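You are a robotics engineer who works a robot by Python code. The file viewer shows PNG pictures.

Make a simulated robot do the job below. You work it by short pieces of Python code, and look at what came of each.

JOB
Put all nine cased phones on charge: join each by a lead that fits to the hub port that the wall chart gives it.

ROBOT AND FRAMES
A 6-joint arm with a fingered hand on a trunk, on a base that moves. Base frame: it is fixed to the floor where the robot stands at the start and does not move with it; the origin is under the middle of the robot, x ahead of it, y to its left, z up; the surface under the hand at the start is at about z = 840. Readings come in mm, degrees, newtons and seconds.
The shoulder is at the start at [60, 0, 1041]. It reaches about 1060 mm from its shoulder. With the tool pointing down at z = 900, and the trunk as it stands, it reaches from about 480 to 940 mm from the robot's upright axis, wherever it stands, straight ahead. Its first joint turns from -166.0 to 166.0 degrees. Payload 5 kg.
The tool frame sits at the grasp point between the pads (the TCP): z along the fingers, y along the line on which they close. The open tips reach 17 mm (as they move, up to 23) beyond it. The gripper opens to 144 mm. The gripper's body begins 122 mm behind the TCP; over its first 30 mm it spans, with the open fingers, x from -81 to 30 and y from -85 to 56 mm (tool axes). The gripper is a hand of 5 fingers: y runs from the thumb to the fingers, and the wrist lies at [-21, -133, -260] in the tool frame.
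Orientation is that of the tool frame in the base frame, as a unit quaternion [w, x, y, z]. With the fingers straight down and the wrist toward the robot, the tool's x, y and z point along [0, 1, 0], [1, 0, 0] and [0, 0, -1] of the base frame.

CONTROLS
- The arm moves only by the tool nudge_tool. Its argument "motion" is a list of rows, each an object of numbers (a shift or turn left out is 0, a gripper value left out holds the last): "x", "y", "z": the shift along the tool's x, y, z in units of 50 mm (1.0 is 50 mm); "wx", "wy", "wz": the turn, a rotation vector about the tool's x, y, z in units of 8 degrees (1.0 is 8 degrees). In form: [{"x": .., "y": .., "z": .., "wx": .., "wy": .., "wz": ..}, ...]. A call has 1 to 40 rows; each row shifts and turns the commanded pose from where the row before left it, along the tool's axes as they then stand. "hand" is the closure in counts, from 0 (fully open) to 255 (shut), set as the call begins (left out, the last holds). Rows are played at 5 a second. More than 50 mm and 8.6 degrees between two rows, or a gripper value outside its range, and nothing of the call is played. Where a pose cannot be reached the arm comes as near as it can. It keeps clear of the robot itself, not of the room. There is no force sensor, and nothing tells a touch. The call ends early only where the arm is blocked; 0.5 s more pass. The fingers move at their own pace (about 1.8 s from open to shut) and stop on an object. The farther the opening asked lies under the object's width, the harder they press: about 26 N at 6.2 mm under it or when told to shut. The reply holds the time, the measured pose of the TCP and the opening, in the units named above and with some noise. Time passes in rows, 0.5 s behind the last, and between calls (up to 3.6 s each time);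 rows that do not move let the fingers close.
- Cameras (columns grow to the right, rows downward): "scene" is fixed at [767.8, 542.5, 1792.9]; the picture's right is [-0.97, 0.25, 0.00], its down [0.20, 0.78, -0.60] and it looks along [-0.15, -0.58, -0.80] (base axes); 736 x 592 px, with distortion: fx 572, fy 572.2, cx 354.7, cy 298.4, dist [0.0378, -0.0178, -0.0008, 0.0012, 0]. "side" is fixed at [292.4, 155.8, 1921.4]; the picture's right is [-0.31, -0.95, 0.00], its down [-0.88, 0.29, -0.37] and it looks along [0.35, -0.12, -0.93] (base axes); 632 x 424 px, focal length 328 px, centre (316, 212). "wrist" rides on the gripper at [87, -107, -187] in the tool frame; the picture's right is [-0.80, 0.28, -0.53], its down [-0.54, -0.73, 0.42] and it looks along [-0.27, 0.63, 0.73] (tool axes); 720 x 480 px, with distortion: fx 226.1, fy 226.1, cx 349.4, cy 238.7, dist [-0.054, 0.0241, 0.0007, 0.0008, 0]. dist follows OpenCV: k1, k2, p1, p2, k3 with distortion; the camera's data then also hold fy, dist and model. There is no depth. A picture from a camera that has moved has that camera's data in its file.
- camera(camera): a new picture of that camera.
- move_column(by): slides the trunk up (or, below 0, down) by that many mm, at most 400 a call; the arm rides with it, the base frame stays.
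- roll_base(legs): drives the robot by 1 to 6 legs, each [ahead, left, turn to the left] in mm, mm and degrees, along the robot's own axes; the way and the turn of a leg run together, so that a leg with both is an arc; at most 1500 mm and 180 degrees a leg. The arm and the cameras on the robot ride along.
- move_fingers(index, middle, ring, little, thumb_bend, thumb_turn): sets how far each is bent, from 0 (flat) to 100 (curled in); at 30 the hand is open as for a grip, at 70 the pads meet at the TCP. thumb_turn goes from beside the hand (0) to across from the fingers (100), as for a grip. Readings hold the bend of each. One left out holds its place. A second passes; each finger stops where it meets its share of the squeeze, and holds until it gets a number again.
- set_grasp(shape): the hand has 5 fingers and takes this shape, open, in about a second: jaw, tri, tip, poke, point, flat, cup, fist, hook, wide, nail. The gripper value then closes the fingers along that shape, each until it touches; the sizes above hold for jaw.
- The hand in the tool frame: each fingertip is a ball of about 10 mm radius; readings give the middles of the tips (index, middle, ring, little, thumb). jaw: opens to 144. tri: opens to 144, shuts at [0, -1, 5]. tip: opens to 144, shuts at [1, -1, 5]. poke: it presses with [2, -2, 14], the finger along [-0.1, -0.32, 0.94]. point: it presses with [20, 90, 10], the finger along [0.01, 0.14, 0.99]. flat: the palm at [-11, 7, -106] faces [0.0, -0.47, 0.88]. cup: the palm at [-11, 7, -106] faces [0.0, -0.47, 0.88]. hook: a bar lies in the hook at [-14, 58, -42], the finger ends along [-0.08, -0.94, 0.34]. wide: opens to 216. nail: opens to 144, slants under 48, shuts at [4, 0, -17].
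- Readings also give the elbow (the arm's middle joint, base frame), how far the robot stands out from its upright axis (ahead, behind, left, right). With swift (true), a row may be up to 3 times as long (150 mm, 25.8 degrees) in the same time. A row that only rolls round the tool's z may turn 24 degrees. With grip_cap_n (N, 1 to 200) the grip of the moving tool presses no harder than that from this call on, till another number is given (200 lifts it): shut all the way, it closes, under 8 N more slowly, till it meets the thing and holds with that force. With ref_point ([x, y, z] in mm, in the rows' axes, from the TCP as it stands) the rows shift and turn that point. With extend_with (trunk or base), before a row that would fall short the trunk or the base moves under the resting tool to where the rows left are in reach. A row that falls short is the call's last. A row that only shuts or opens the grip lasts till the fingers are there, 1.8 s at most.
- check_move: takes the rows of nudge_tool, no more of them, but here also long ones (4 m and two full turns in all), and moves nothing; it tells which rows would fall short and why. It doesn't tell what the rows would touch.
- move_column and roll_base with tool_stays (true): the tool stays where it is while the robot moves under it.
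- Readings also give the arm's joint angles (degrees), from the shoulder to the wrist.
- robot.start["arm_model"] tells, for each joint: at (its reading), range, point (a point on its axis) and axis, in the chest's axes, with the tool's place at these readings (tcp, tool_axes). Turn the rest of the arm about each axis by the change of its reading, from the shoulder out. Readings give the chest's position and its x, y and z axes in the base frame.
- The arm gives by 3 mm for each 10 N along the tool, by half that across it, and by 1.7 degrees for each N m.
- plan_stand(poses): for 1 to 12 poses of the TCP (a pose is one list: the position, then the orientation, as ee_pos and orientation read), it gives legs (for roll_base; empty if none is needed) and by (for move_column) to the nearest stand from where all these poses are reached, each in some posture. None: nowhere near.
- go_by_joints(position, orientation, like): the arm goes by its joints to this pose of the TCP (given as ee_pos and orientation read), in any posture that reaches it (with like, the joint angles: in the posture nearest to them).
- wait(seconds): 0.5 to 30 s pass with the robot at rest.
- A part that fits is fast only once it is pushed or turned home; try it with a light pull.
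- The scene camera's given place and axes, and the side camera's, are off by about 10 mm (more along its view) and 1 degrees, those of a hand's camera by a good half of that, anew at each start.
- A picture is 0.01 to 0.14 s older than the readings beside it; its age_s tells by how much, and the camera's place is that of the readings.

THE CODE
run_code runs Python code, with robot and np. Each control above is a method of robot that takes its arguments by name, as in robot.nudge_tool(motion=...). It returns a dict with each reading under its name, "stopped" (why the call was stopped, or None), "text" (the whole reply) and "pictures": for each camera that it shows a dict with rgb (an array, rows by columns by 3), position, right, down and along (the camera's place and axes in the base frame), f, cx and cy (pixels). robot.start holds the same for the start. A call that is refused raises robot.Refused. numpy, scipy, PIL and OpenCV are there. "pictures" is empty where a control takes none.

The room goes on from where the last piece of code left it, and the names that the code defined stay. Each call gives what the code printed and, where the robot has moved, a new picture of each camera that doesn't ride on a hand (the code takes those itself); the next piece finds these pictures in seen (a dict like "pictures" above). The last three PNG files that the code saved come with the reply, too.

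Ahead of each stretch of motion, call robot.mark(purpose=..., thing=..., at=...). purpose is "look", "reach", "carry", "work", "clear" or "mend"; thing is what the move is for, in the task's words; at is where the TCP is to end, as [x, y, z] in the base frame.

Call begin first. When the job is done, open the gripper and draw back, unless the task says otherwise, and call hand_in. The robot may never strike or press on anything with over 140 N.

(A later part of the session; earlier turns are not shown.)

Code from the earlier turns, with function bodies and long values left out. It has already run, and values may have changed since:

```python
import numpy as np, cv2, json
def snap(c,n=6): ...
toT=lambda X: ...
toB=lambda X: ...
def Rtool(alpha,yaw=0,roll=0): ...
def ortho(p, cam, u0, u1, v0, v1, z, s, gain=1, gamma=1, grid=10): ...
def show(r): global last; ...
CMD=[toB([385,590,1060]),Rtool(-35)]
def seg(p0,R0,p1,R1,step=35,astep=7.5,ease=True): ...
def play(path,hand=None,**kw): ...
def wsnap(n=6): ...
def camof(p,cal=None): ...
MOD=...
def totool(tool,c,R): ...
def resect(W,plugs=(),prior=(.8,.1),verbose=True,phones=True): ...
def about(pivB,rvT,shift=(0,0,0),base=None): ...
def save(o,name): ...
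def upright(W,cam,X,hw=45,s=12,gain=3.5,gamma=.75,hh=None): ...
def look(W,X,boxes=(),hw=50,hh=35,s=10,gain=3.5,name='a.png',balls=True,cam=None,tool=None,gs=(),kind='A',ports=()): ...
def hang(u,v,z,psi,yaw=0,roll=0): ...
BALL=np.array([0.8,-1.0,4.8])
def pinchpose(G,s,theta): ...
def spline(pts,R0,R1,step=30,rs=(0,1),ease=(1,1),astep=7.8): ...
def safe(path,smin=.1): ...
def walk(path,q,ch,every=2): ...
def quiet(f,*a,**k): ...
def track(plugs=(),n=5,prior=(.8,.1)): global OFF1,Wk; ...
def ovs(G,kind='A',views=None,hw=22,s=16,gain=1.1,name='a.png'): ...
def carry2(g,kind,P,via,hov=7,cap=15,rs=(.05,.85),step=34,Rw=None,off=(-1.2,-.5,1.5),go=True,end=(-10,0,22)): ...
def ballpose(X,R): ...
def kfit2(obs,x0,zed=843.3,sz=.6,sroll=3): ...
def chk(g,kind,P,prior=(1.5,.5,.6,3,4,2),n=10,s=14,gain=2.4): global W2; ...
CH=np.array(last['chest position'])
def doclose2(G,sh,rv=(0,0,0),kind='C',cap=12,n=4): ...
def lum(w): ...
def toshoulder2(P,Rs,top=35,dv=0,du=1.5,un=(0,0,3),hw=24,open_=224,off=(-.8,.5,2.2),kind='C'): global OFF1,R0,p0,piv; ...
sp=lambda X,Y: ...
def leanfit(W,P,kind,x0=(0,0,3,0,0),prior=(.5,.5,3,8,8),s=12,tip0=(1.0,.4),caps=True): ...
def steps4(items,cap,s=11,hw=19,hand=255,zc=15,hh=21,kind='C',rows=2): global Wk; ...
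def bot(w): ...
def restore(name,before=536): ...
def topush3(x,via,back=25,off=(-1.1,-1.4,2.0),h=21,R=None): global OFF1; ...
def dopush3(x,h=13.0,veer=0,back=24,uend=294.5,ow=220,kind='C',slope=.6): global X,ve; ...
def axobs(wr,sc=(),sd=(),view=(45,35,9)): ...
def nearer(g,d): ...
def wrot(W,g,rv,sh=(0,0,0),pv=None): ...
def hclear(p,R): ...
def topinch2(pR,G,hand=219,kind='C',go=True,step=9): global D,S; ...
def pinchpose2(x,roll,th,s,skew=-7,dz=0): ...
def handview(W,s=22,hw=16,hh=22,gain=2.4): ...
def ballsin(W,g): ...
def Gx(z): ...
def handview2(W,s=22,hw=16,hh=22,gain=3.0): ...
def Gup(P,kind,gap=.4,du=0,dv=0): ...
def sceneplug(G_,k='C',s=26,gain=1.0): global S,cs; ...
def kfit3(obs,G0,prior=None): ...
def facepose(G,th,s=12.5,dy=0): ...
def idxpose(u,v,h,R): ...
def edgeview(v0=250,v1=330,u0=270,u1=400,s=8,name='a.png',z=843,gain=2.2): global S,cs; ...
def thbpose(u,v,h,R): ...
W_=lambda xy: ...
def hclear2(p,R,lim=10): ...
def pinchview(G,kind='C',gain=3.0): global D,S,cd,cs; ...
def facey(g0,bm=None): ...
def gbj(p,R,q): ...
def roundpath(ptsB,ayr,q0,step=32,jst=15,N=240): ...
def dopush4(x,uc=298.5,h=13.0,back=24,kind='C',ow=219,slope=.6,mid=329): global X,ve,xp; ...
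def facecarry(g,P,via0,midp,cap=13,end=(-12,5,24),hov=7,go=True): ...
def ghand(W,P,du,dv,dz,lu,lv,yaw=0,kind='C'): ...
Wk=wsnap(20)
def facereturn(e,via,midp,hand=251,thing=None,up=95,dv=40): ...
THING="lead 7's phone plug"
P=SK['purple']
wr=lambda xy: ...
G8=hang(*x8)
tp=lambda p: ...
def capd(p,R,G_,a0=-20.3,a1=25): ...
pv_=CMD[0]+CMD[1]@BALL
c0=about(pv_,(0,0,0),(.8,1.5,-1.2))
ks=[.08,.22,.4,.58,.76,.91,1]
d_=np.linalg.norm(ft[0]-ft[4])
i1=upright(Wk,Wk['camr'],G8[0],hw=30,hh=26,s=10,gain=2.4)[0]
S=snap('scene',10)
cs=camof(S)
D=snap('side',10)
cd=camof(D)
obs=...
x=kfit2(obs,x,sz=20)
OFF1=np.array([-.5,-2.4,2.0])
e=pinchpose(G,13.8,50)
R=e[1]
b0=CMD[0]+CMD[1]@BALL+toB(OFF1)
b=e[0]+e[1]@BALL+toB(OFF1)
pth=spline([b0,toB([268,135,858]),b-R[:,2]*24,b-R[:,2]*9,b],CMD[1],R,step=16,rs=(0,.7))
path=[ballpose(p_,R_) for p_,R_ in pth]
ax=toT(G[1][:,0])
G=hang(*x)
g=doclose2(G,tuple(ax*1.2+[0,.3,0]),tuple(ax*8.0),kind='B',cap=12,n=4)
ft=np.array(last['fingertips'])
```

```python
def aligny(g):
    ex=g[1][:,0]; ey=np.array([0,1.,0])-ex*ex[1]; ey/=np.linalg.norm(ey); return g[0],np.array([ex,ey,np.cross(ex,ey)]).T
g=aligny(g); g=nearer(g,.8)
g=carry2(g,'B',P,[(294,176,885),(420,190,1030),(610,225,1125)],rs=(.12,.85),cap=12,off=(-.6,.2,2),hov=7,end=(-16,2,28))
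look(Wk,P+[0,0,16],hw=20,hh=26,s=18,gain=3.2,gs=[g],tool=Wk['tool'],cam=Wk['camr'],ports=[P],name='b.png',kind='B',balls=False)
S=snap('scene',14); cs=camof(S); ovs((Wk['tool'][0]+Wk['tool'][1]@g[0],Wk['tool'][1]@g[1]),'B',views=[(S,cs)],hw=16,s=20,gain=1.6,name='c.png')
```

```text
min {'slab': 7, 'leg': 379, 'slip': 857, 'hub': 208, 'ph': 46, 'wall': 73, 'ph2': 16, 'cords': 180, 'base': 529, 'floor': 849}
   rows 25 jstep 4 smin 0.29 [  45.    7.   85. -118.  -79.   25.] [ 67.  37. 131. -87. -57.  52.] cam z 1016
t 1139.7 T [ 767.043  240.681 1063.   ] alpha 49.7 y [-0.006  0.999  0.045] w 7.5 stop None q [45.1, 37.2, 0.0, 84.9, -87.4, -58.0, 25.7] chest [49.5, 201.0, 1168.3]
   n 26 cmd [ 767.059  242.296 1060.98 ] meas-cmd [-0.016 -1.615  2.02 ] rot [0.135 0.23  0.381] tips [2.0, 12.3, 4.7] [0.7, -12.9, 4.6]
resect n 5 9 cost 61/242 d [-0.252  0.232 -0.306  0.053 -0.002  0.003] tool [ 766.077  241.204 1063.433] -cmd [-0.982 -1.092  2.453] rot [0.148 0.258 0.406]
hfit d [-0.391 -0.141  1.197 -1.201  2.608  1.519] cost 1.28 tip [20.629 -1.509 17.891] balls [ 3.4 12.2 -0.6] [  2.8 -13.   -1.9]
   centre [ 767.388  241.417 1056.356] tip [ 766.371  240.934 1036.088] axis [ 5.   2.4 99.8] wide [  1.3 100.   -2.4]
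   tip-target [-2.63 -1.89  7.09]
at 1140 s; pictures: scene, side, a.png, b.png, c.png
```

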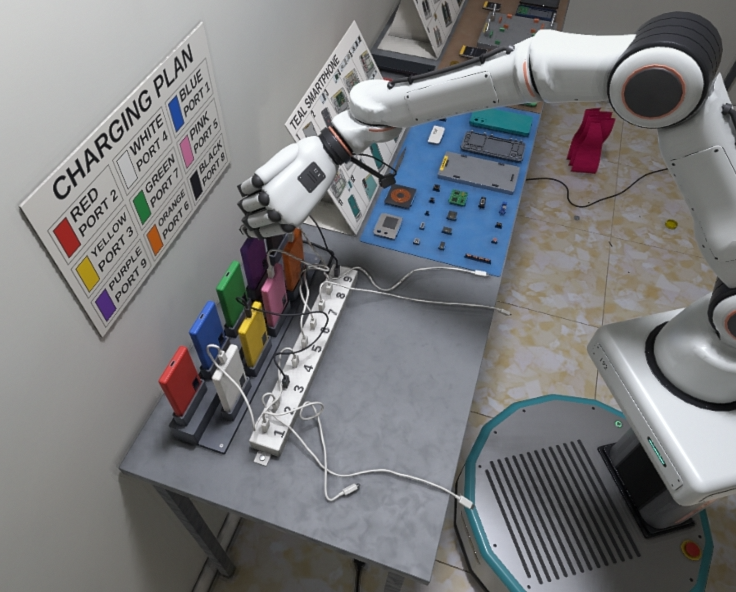

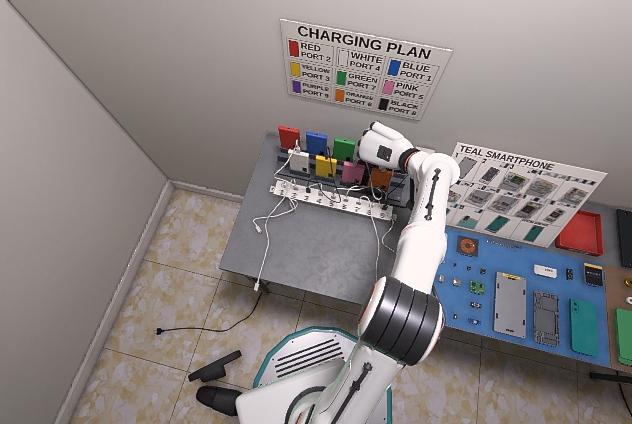

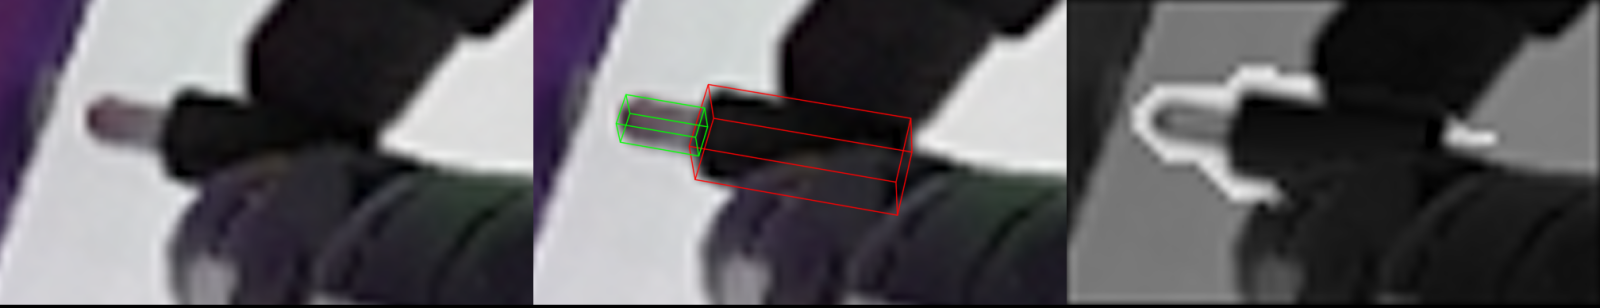

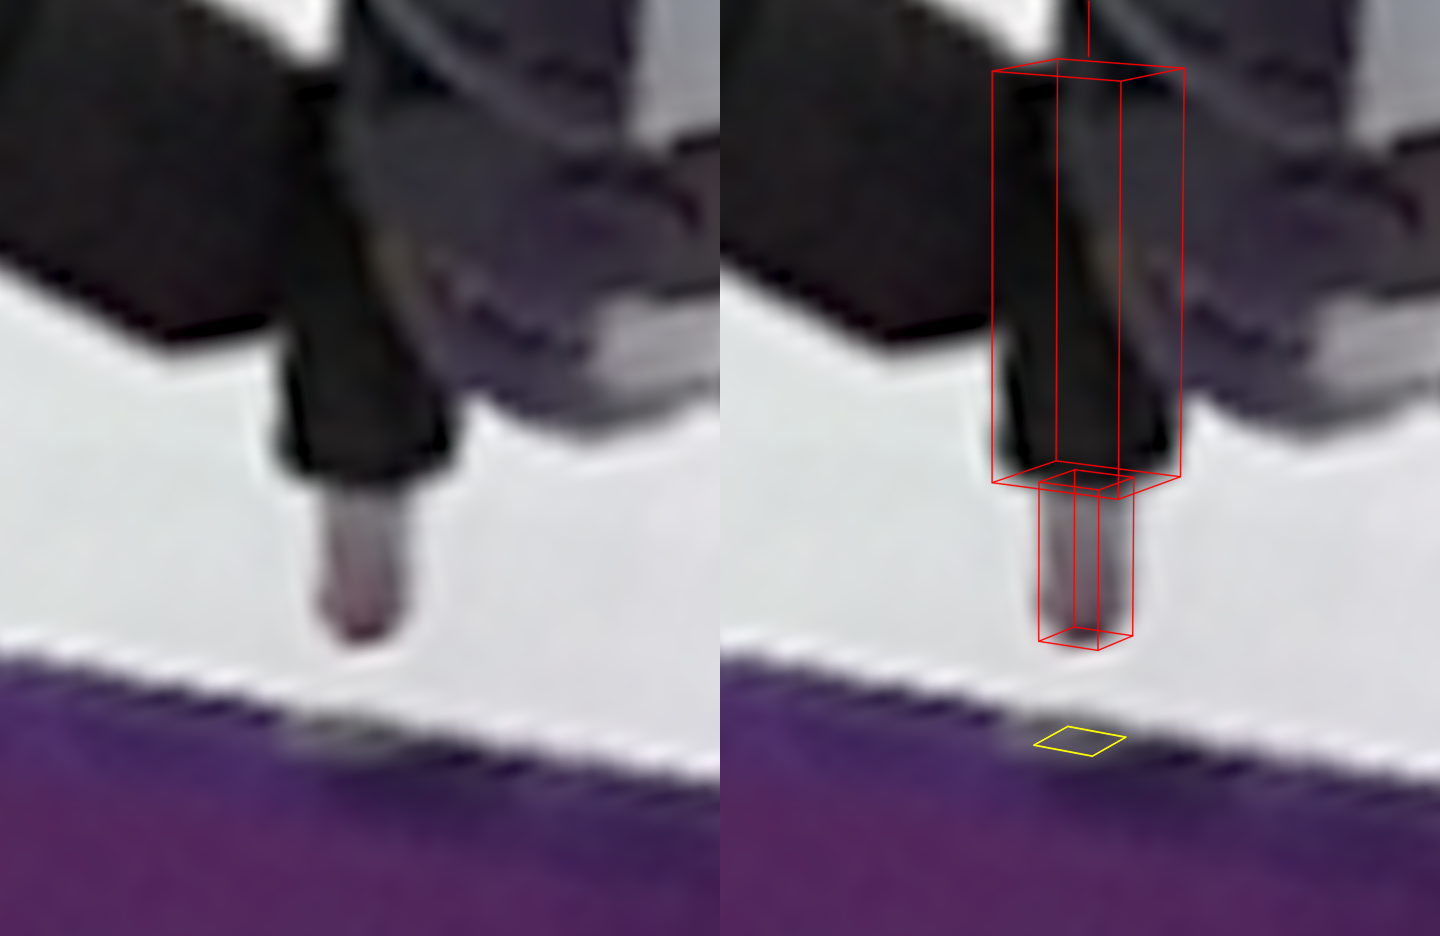

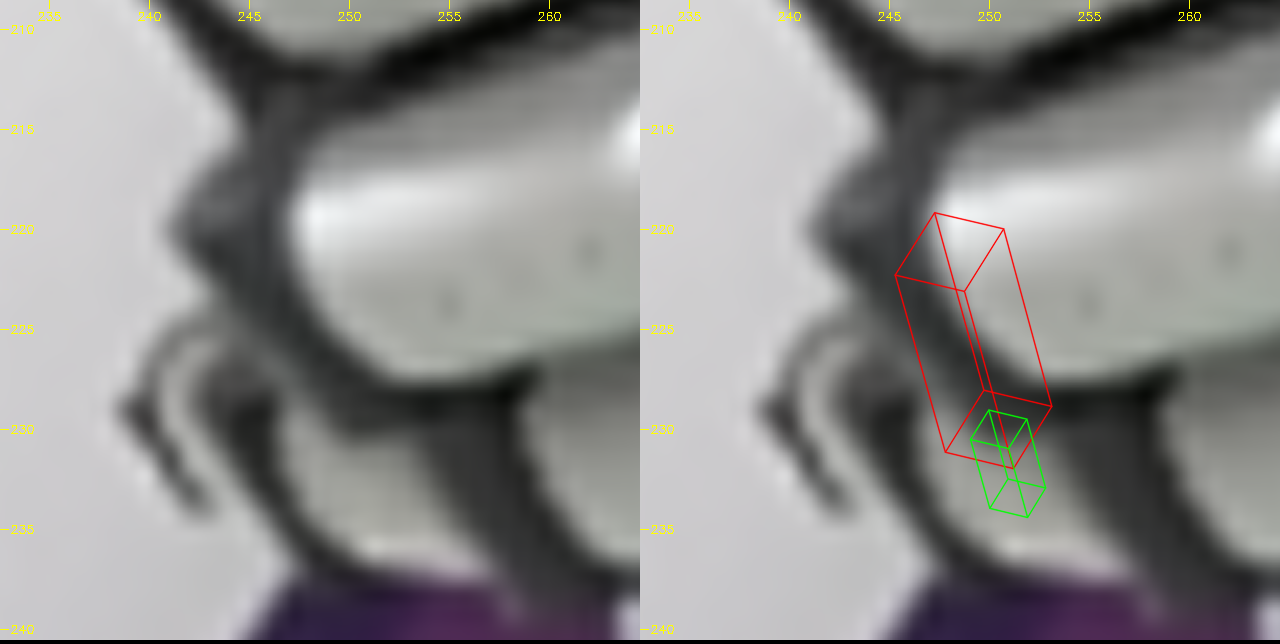

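```python
p0,R0=CMD[0]+toB([1.9,1.35,0]),CMD[1].copy(); piv=P.copy()
robot.mark(purpose='work',thing=THING,at=list(p0+[0,0,-14]))
steps4([((0,0,-6),(0,0,0)),((0,0,-8.8),(0,0,0)),((0,0,-11.6),(0,0,0))],12,s=18,hw=16,zc=13,hh=22,kind='B')
cv2.imwrite('c.png',cv2.imread('a.png'))
g=chk(g,'B',P,prior=(1.5,.7,.7,2,2,2),gain=3,n=12,s=16)
```

```text
(0, 0, -6) (0, 0, 0) t 1140.3 z 1057.7 lag [-0.9 -1.4  2.8] w 7.5 [ 2.  12.3  4.7] [  0.7 -12.9   4.6] balls [ 1.2 11.9 24.7] [  2.2 -13.3  24.6]
(0, 0, -8.8) (0, 0, 0) t 1141.1 z 1056.2 lag [-0.8 -1.   4.1] w 7.5 [ 2.  12.3  4.7] [  0.7 -12.9   4.6] balls [ 1.4 12.3 23.2] [  2.3 -12.9  23.1]
(0, 0, -11.6) (0, 0, 0) t 1141.7 z 1054.3 lag [-0.5 -1.4  5. ] w 7.5 [ 2.  12.3  4.7] [ -0.3 -12.7   3.8] balls [ 1.7 11.9 21.3] [  2.7 -13.2  22.6]
resect n 6 9 cost 77/248 d [ 0.634 -1.542  0.865  0.073  0.002  0.005] tool [ 768.472  242.212 1054.348] -cmd [-0.487 -1.434  4.968] rot [0.114 0.17  0.424]
hfit d [ 0.469  0.276  0.162 -0.234  0.346 -0.078] cost 1.10 tip [20.442 -1.167 17.399] balls [ 2.9 12.  -0.7] [  3.6 -13.1  -2. ]
   centre [ 769.659  242.711 1047.743] tip [ 768.552  242.246 1027.478] axis [ 5.5  2.3 99.8] wide [  1.7 100.   -2.4]
tip-P [-0.448 -0.576 -1.522] w 7.5
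at 1142 s; pictures: scene, side, c.png, a.png
```

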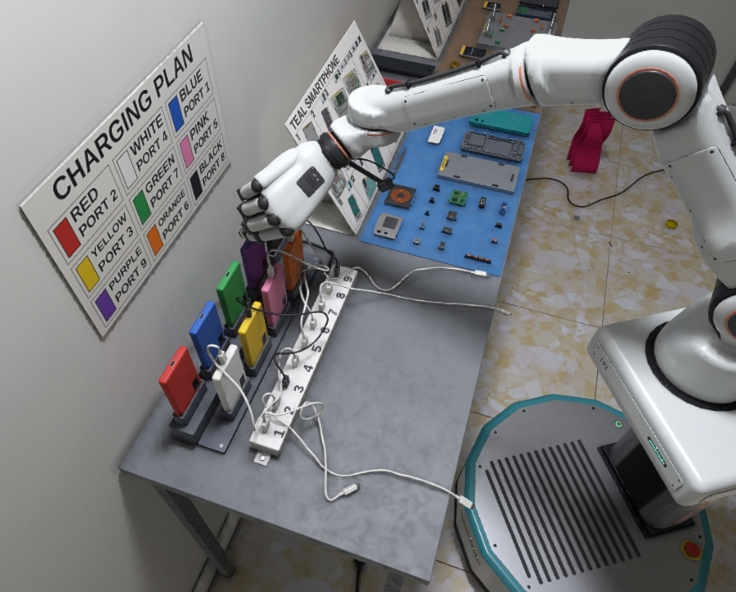

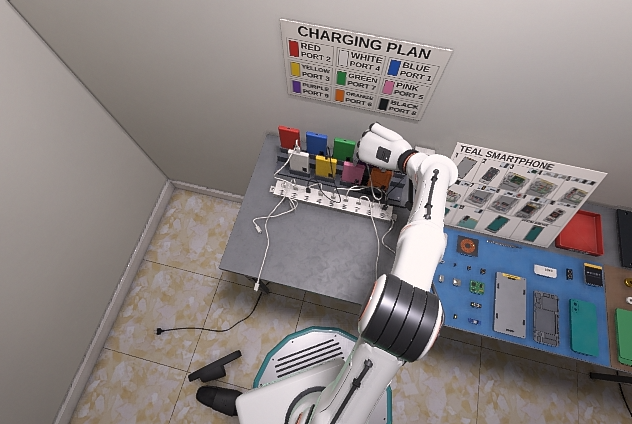

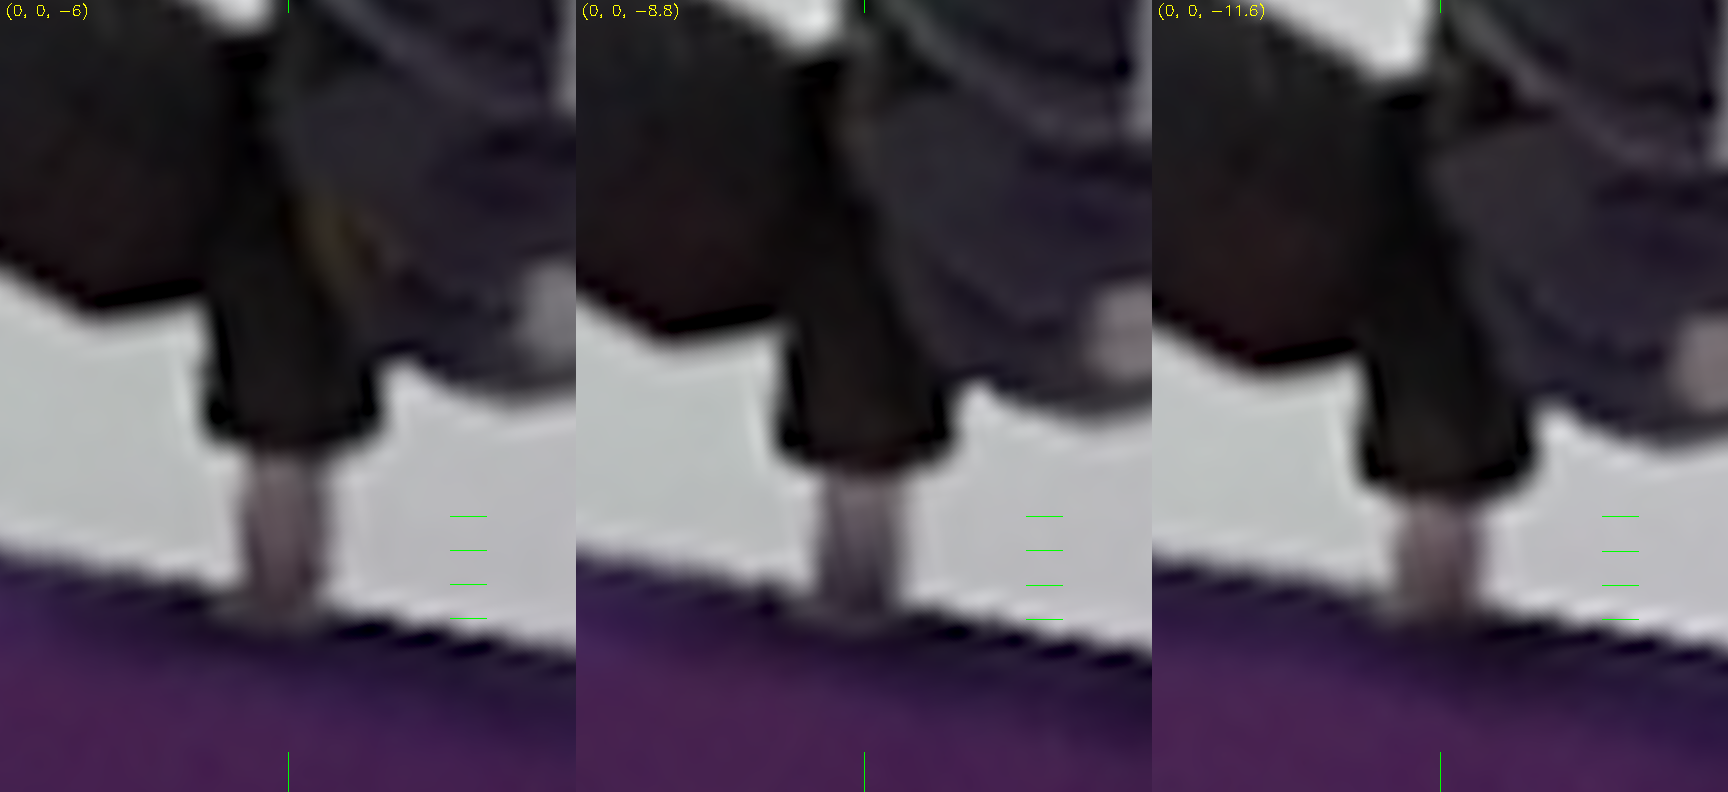

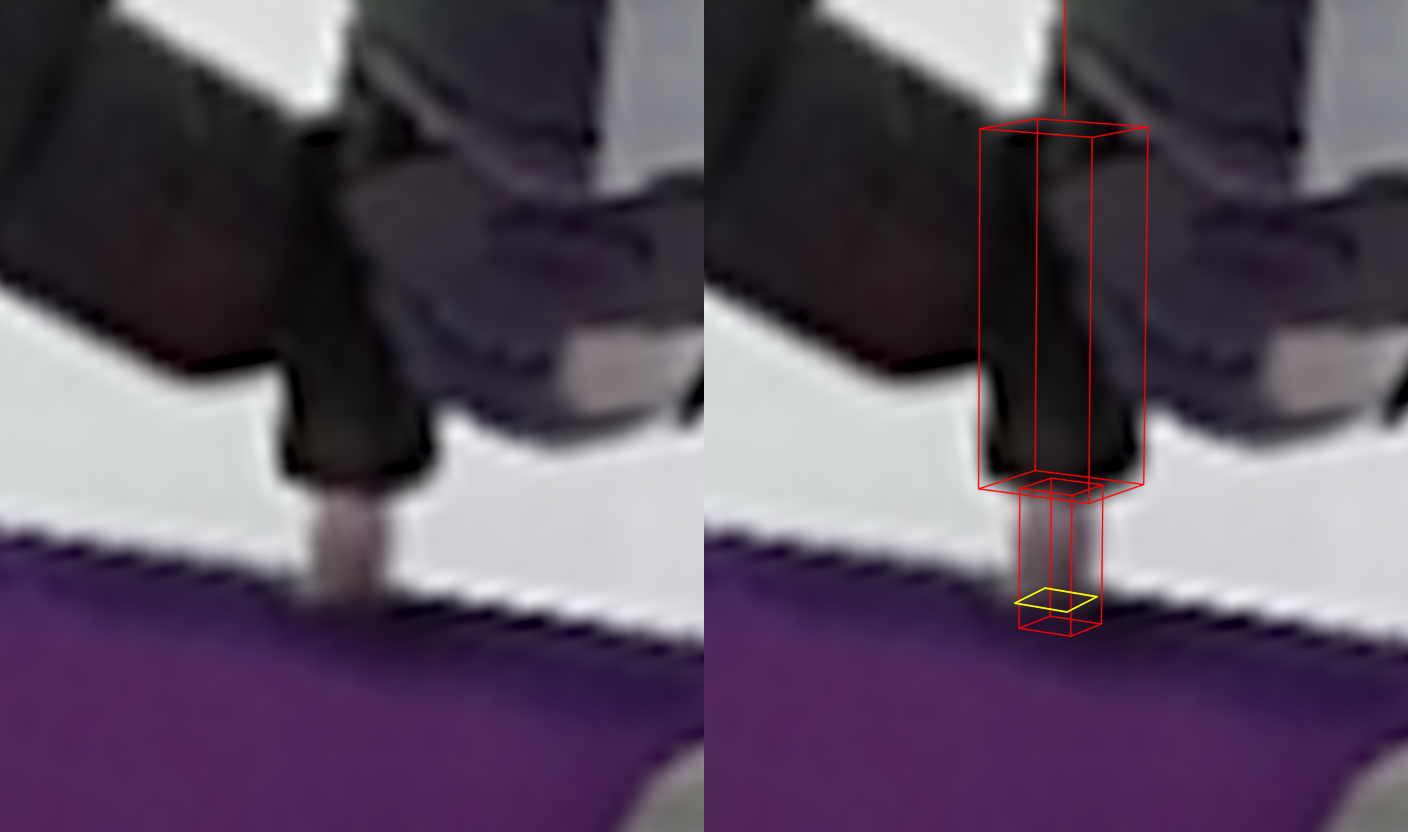

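```python
steps4([((-.5,0,-14.2),(0,0,0)),((-.7,0,-16.8),(0,0,0)),((-.8,0,-19.2),(0,0,0))],14,s=18,hw=16,zc=13,hh=22,kind='B')
```

```text
(-0.5, 0, -14.2) (0, 0, 0) t 1142.4 z 1052.5 lag [-1.  -1.1  5.8] w 8.6 [ 2.  12.3  4.7] [  0.2 -11.8   3.2] balls [ 0.7 12.2 19.5] [  0.9 -12.   20.8]
(-0.7, 0, -16.8) (0, 0, 0) t 1143.1 z 1051.3 lag [-1.4 -1.1  7.1] w 9.1 [ 2.  12.3  4.7] [ -0.6 -12.    2.6] balls [ 0.1 12.2 18.3] [  0.3 -12.2  20.5]
(-0.8, 0, -19.2) (0, 0, 0) t 1143.9 z 1050.3 lag [-1.  -1.   8.5] w 9.1 [ 2.  12.3  4.7] [ -0.6 -12.    2.6] balls [ 0.4 12.4 17.3] [  0.6 -12.1  19.6]
at 1144 s; pictures: scene, side, a.png
```

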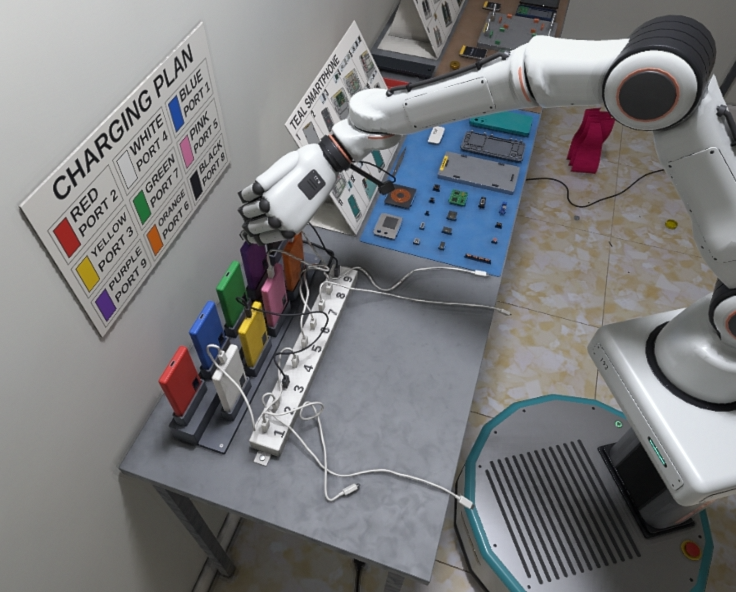

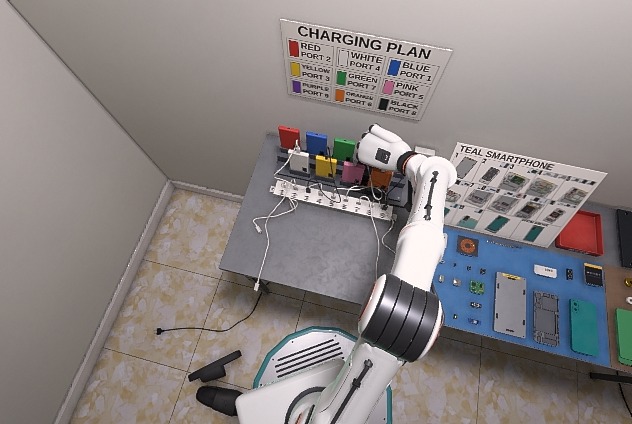

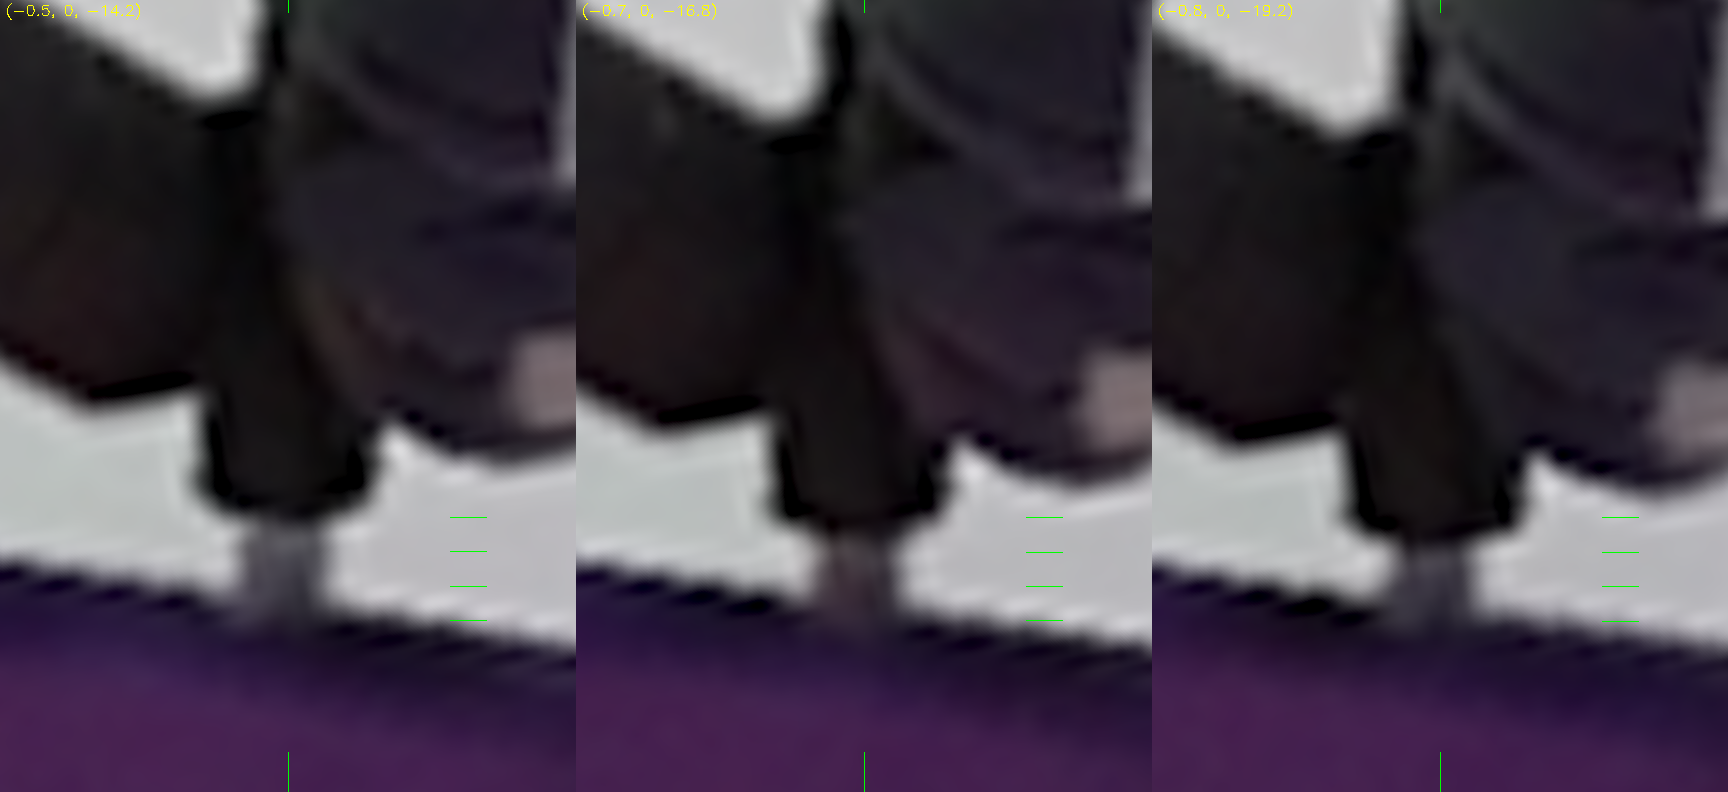

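```python
toshoulder2(P,Rtool(54,0,7),top=34.3,dv=0,du=.5,un=(0,0,5.8),open_=228,off=(-.9,-1.1,2.3),kind='B')
Gs,im=leanfit(Wk,P,'B',x0=(0,0,5.3,0,0),tip0=(0.5,0.2),prior=(.5,.5,3,3,3))
look(Wk,P+[0,0,20],hw=20,hh=26,s=16,gain=3,gs=[totool(Wk['tool'],*Gs)],tool=Wk['tool'],cam=Wk['camr'],ports=[P],name='b.png',kind='B')
```

```text
rows 7 jstep 2 smin 0.29 [ 45.  38.  85. -86. -61.  17.] [ 46.  39.  88. -77. -57.  23.] cam z 1091
t 1145.7 T [ 766.659  244.958 1067.3  ] alpha 54.0 y [-0.002  0.993  0.12 ] w 12.8 stop None q [46.1, 37.2, 0.0, 88.2, -77.0, -60.8, 17.9] chest [49.5, 202.3, 1169.2]
   n 7 cmd [ 766.987  244.492 1064.565] meas-cmd [-0.328  0.467  2.735] rot [-0.124  0.215  0.146] tips [2.1, 18.2, 6.5] [0.2, -18.8, 4.1]
resect n 4 9 cost 70/241 d [-0.859 -0.377 -0.401  0.022  0.002  0.096] tool [ 765.708  243.428 1067.081] -cmd [-1.279 -1.064  2.516] rot [-0.027  0.204  0.155]
balls [ 0.67  19.352 34.797] [ -0.061 -17.734  33.234]
tip 0.18 0.08 gap 5.61 lean u -0.9 v -0.2 cost 2.09
at 1146 s; pictures: scene, side, b.png
```

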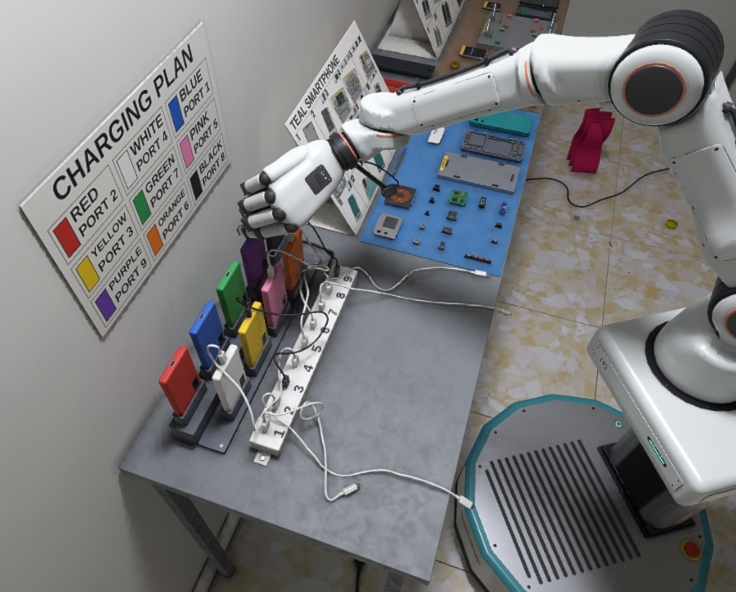

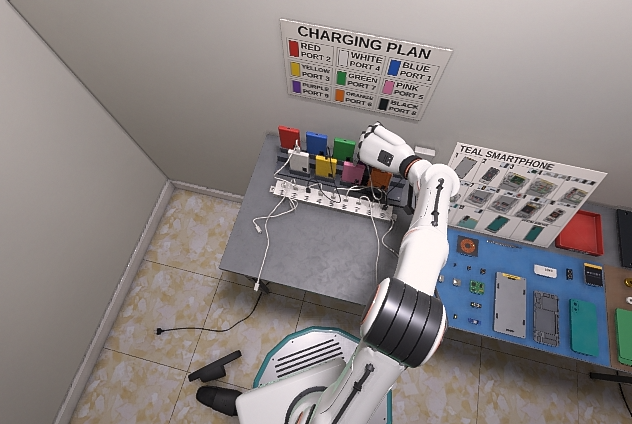

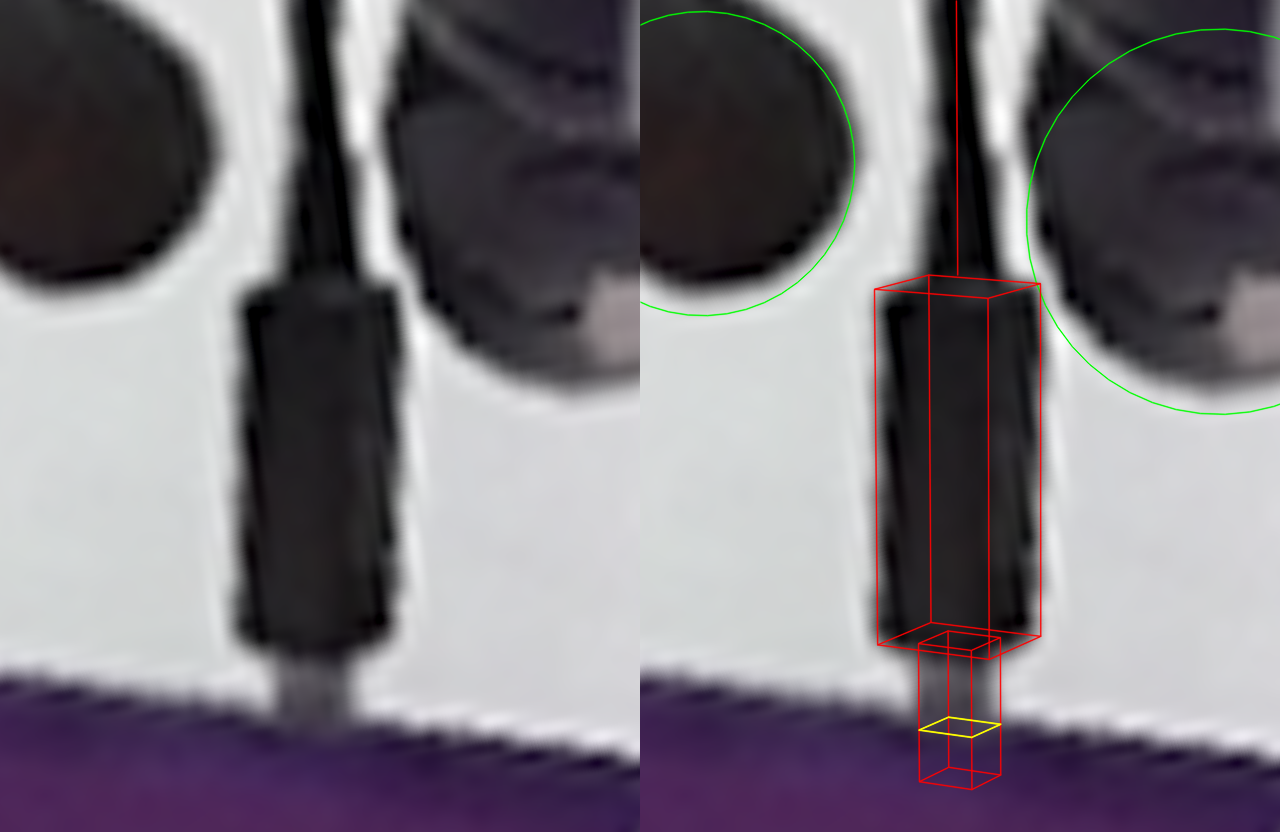

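```python
robot.mark(purpose='work',thing=THING,at=list(p0+[0,0,-12]))
def bootsteps(items,cap,kind,gap0,tip0=(.2,.1),close=False,s=14,lagmax=12.5):
    ims=[]; gp=gap0
    for i,sh in enumerate(items):
        steps4([(sh,(0,0,0))],cap,s=s,hw=17,zc=18,hh=26,kind=kind,rows=3 if (close and i==0) else 2); ims.append(cv2.imread('a.png')[:,:34*s])
        Gs,_=leanfit(Wk,P,kind,x0=(0,0,gp,0,0),tip0=tip0,prior=(.3,.3,3,2,5)); gp=max(0,toT(Gs[0]-P)[2]-MOD[kind][0]-.6)
        if (Wk['tool'][0]-CMD[0])[2]>lagmax: break
    cv2.imwrite('a.png',np.hstack(ims)); return gp
gp=bootsteps([(0,-.7,0),(0,-.8,-4.5),(0,-.9,-8),(0,-1,-10.5)],14,'B',5.6,close=True)
```

```text
(0, -0.7, 0) (0, 0, 0) t 1147.4 z 1067.1 lag [-1.2 -0.8  2.6] w 0.1 [2.3 9.7 7.9] [ -0.3 -11.8   5.3] balls [ 1.8 10.6 32.8] [  1.3 -11.2  33.8]
tip 0.14 0.19 gap 5.12 lean u -0.2 v -1.2 cost 1.60
(0, -0.8, -4.5) (0, 0, 0) t 1148.5 z 1066.4 lag [-0.7 -1.3  6.3] w 0.1 [2.3 9.7 7.9] [ -1.3 -11.7   4.2] balls [ 2.3 10.  32.1] [  1.5 -11.8  34.5]
tip 0.13 0.12 gap 5.33 lean u -1.5 v -2.2 cost 1.53
(0, -0.9, -8) (0, 0, 0) t 1149.0 z 1065.2 lag [-0.5 -0.5  8.6] w 0.1 [ 2.4 10.2  6. ] [-2.  -9.6  3.9] balls [ 0.9 11.1 32. ] [ 1.9 -9.2 34.3]
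tip 0.11 0.12 gap 5.17 lean u -1.2 v -0.7 cost 1.43
(0, -1, -10.5) (0, 0, 0) t 1149.7 z 1064.9 lag [-0.3 -0.6 10.8] w 0.1 [1.4 9.2 6.9] [-2.  -9.6  3.9] balls [ 2.5  9.9 31.9] [ 2.1 -9.3 34. ]
tip 0.13 0.08 gap 5.10 lean u -0.3 v -0.2 cost 1.50
at 1150 s; pictures: scene, side, a.png
```

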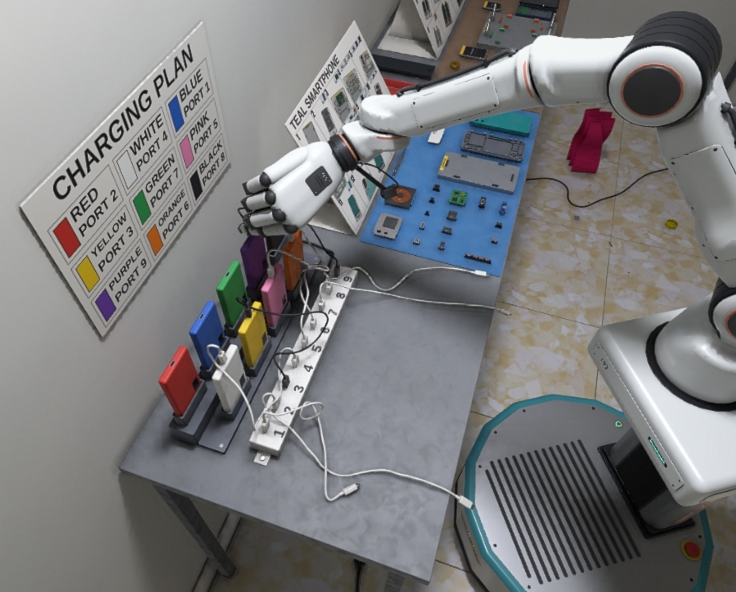

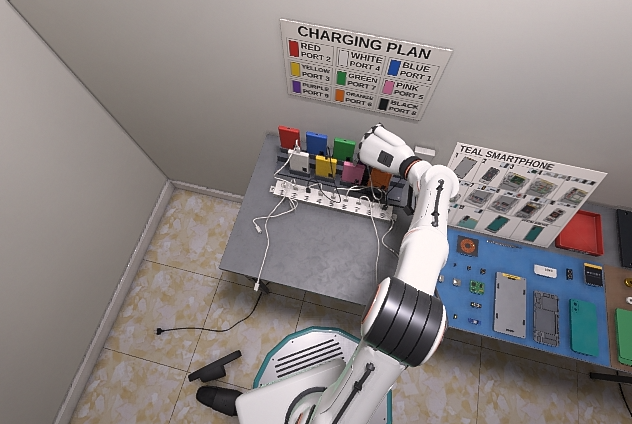

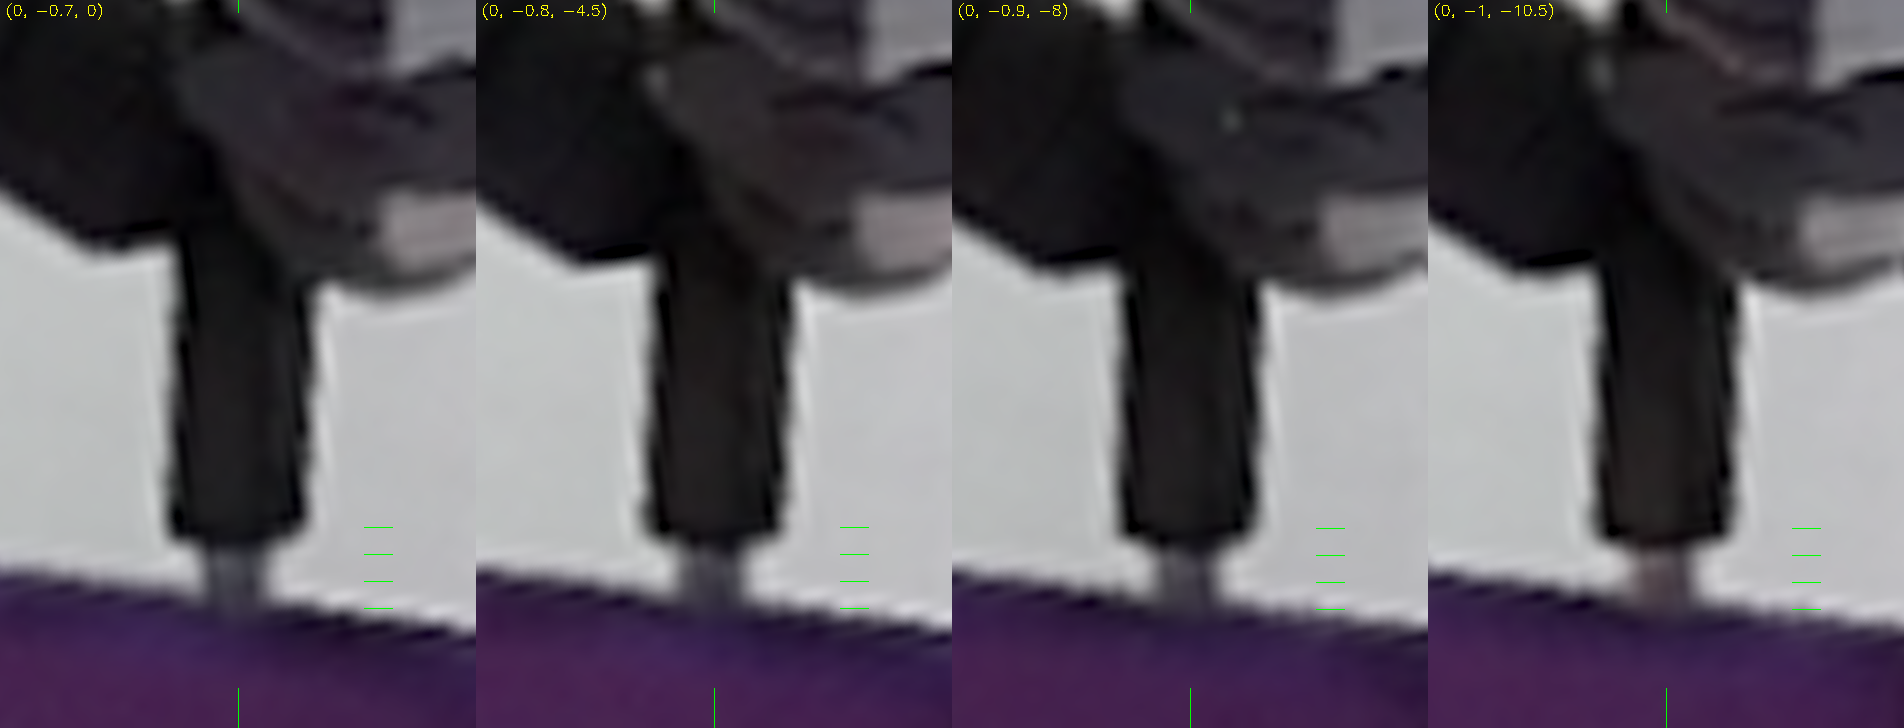

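```python
gp=bootsteps([(-1.3,-1.4,-10.5),(-2.2,-1.7,-11.0),(-2.2,-1.7,-13.0),(-2.2,-1.7,-14.8)],14,'B',5.0,lagmax=12.3)
```

```text
(-1.3, -1.4, -10.5) (0, 0, 0) t 1150.3 z 1061.4 lag [-0.6 -0.8  7.3] w 0.1 [2.3 9.9 6.5] [-2.  -9.6  3.9] balls [-0.1 10.  28. ] [  0.4 -10.   30.6]
tip 0.09 0.17 gap 2.22 lean u -1.3 v -0.7 cost 1.59
(-2.2, -1.7, -11.0) (0, 0, 0) t 1150.8 z 1061.4 lag [-0.2 -0.7  7.8] w 0.1 [2.3 9.9 6.5] [-2.  -9.6  3.9] balls [-0.6  9.9 28. ] [ -0.1 -10.1  30.5]
tip 0.15 0.06 gap 1.17 lean u -1.1 v 0.1 cost 1.45
(-2.2, -1.7, -13.0) (0, 0, 0) t 1151.3 z 1061.0 lag [-0.4 -0.7  9.4] w 0.1 [ 2.2 10.2  7.6] [-2.  -9.6  3.9] balls [ 0.2 10.2 27.1] [ -0.2 -10.2  30.1]
tip 0.07 0.12 gap 1.13 lean u -0.7 v 0.3 cost 1.54
(-2.2, -1.7, -14.8) (0, 0, 0) t 1151.9 z 1060.6 lag [-1.1 -0.8 10.9] w 0.1 [ 2.2 10.2  7.6] [-2.  -9.6  3.9] balls [-0.4 10.1 26.8] [ -0.9 -10.3  29.8]
tip 0.08 0.14 gap 1.15 lean u -0.6 v 0.8 cost 1.40
at 1152 s; pictures: scene, side, a.png
```

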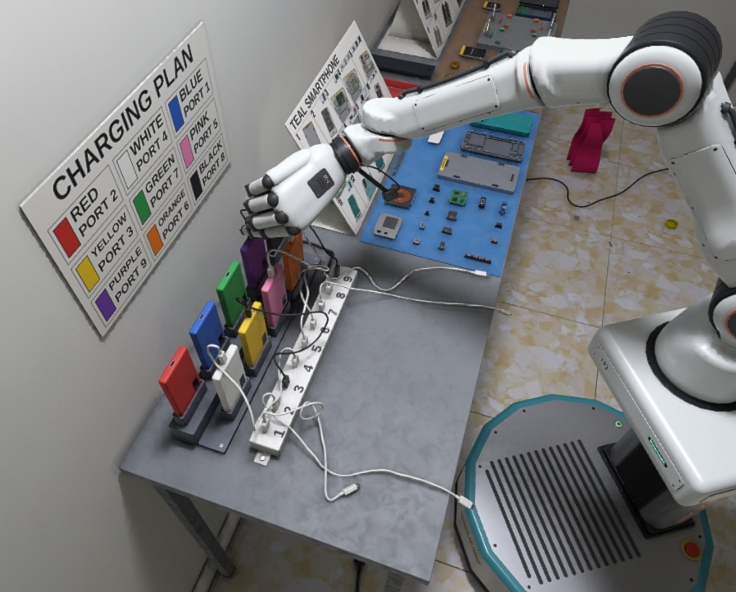

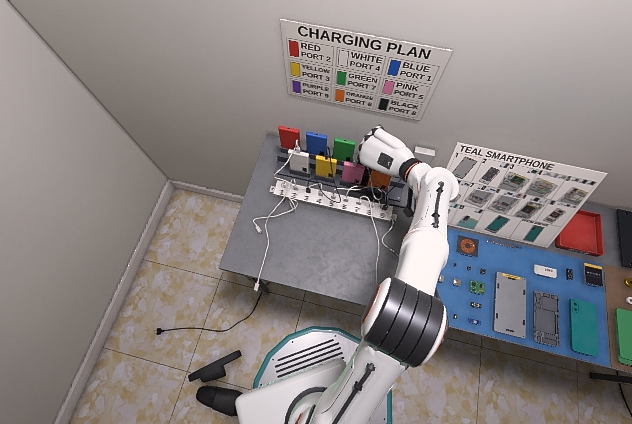

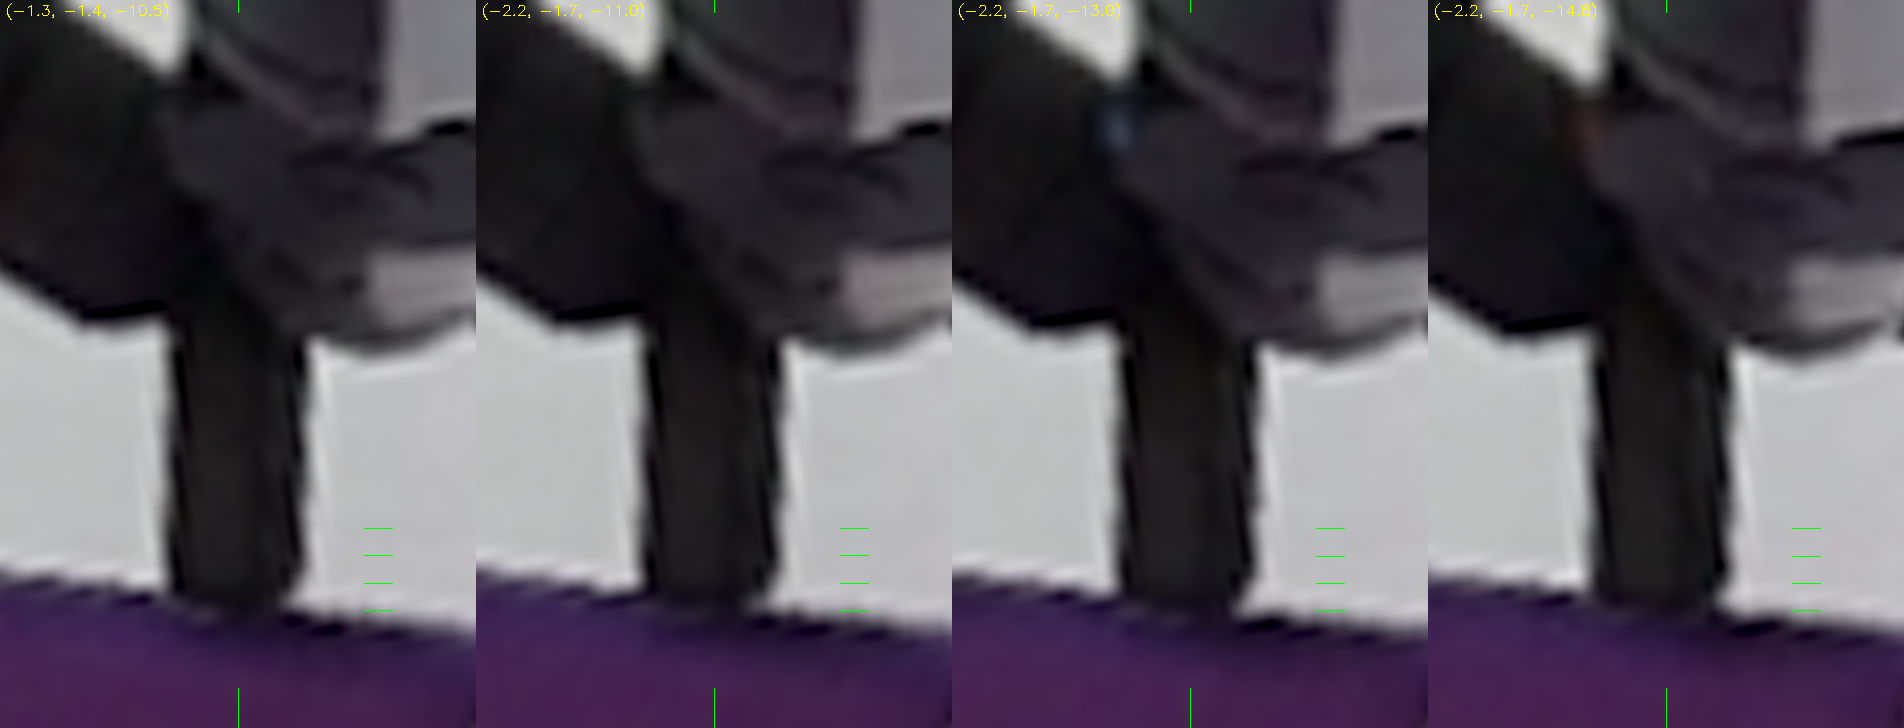

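```python
quiet(play,[about(piv,(0,0,0),sh,(p0,R0)) for sh in [(-1.2,-1.5,-15),(-1.2,-1.8,-15),(-1.7,-1.8,-15)]],hand=255,grip_cap_n=14)
robot.mark(purpose='clear',thing=THING,at=list(p0))
quiet(play,[about(piv,(0,0,0),(-1.5,-1.3,-8),(p0,R0))],hand=222)
steps4([((-1,-.8,-1.5),(0,0,0))],13,hand=222,kind='B')
Wk=wsnap(20); resect(Wk)
Gs,im=leanfit(Wk,P,'B',x0=(0,0,.5,0,0),tip0=(0.2,0.1),prior=(.3,.3,3,2,3))
look(Wk,P+[0,0,20],hw=20,hh=26,s=16,gain=3,gs=[totool(Wk['tool'],*Gs)],tool=Wk['tool'],cam=Wk['camr'],ports=[P],name='a.png',kind='B',balls=False)
S=snap('scene',14); cs=camof(S); D=snap('side',14); cd=camof(D); save(Wk['rgb'],'c.png')
G8=hang(286,104,830,35,10,75); ovs(G8,'C',name='b.png',hw=18,s=16)
```

```text
(-1, -0.8, -1.5) (0, 0, 0) t 1154.4 z 1066.0 lag [-0.9 -1.3  2.9] w 18.9 [ 0.4 18.9  6. ] [  0.  -20.7   3.8] balls [ 0.7 18.8 35.4] [ -0.8 -20.7  32.2]
resect n 4 9 cost 79/245 d [ 0.435  0.057 -0.493  0.03   0.025  0.   ] tool [ 765.112  242.383 1065.969] -cmd [-0.875 -1.309  2.904] rot [-0.047  0.205  0.185]
tip 0.08 0.17 gap 1.42 lean u -0.6 v 0.2 cost 1.86
at 1154 s; pictures: scene, side, a.png, c.png, b.png
```

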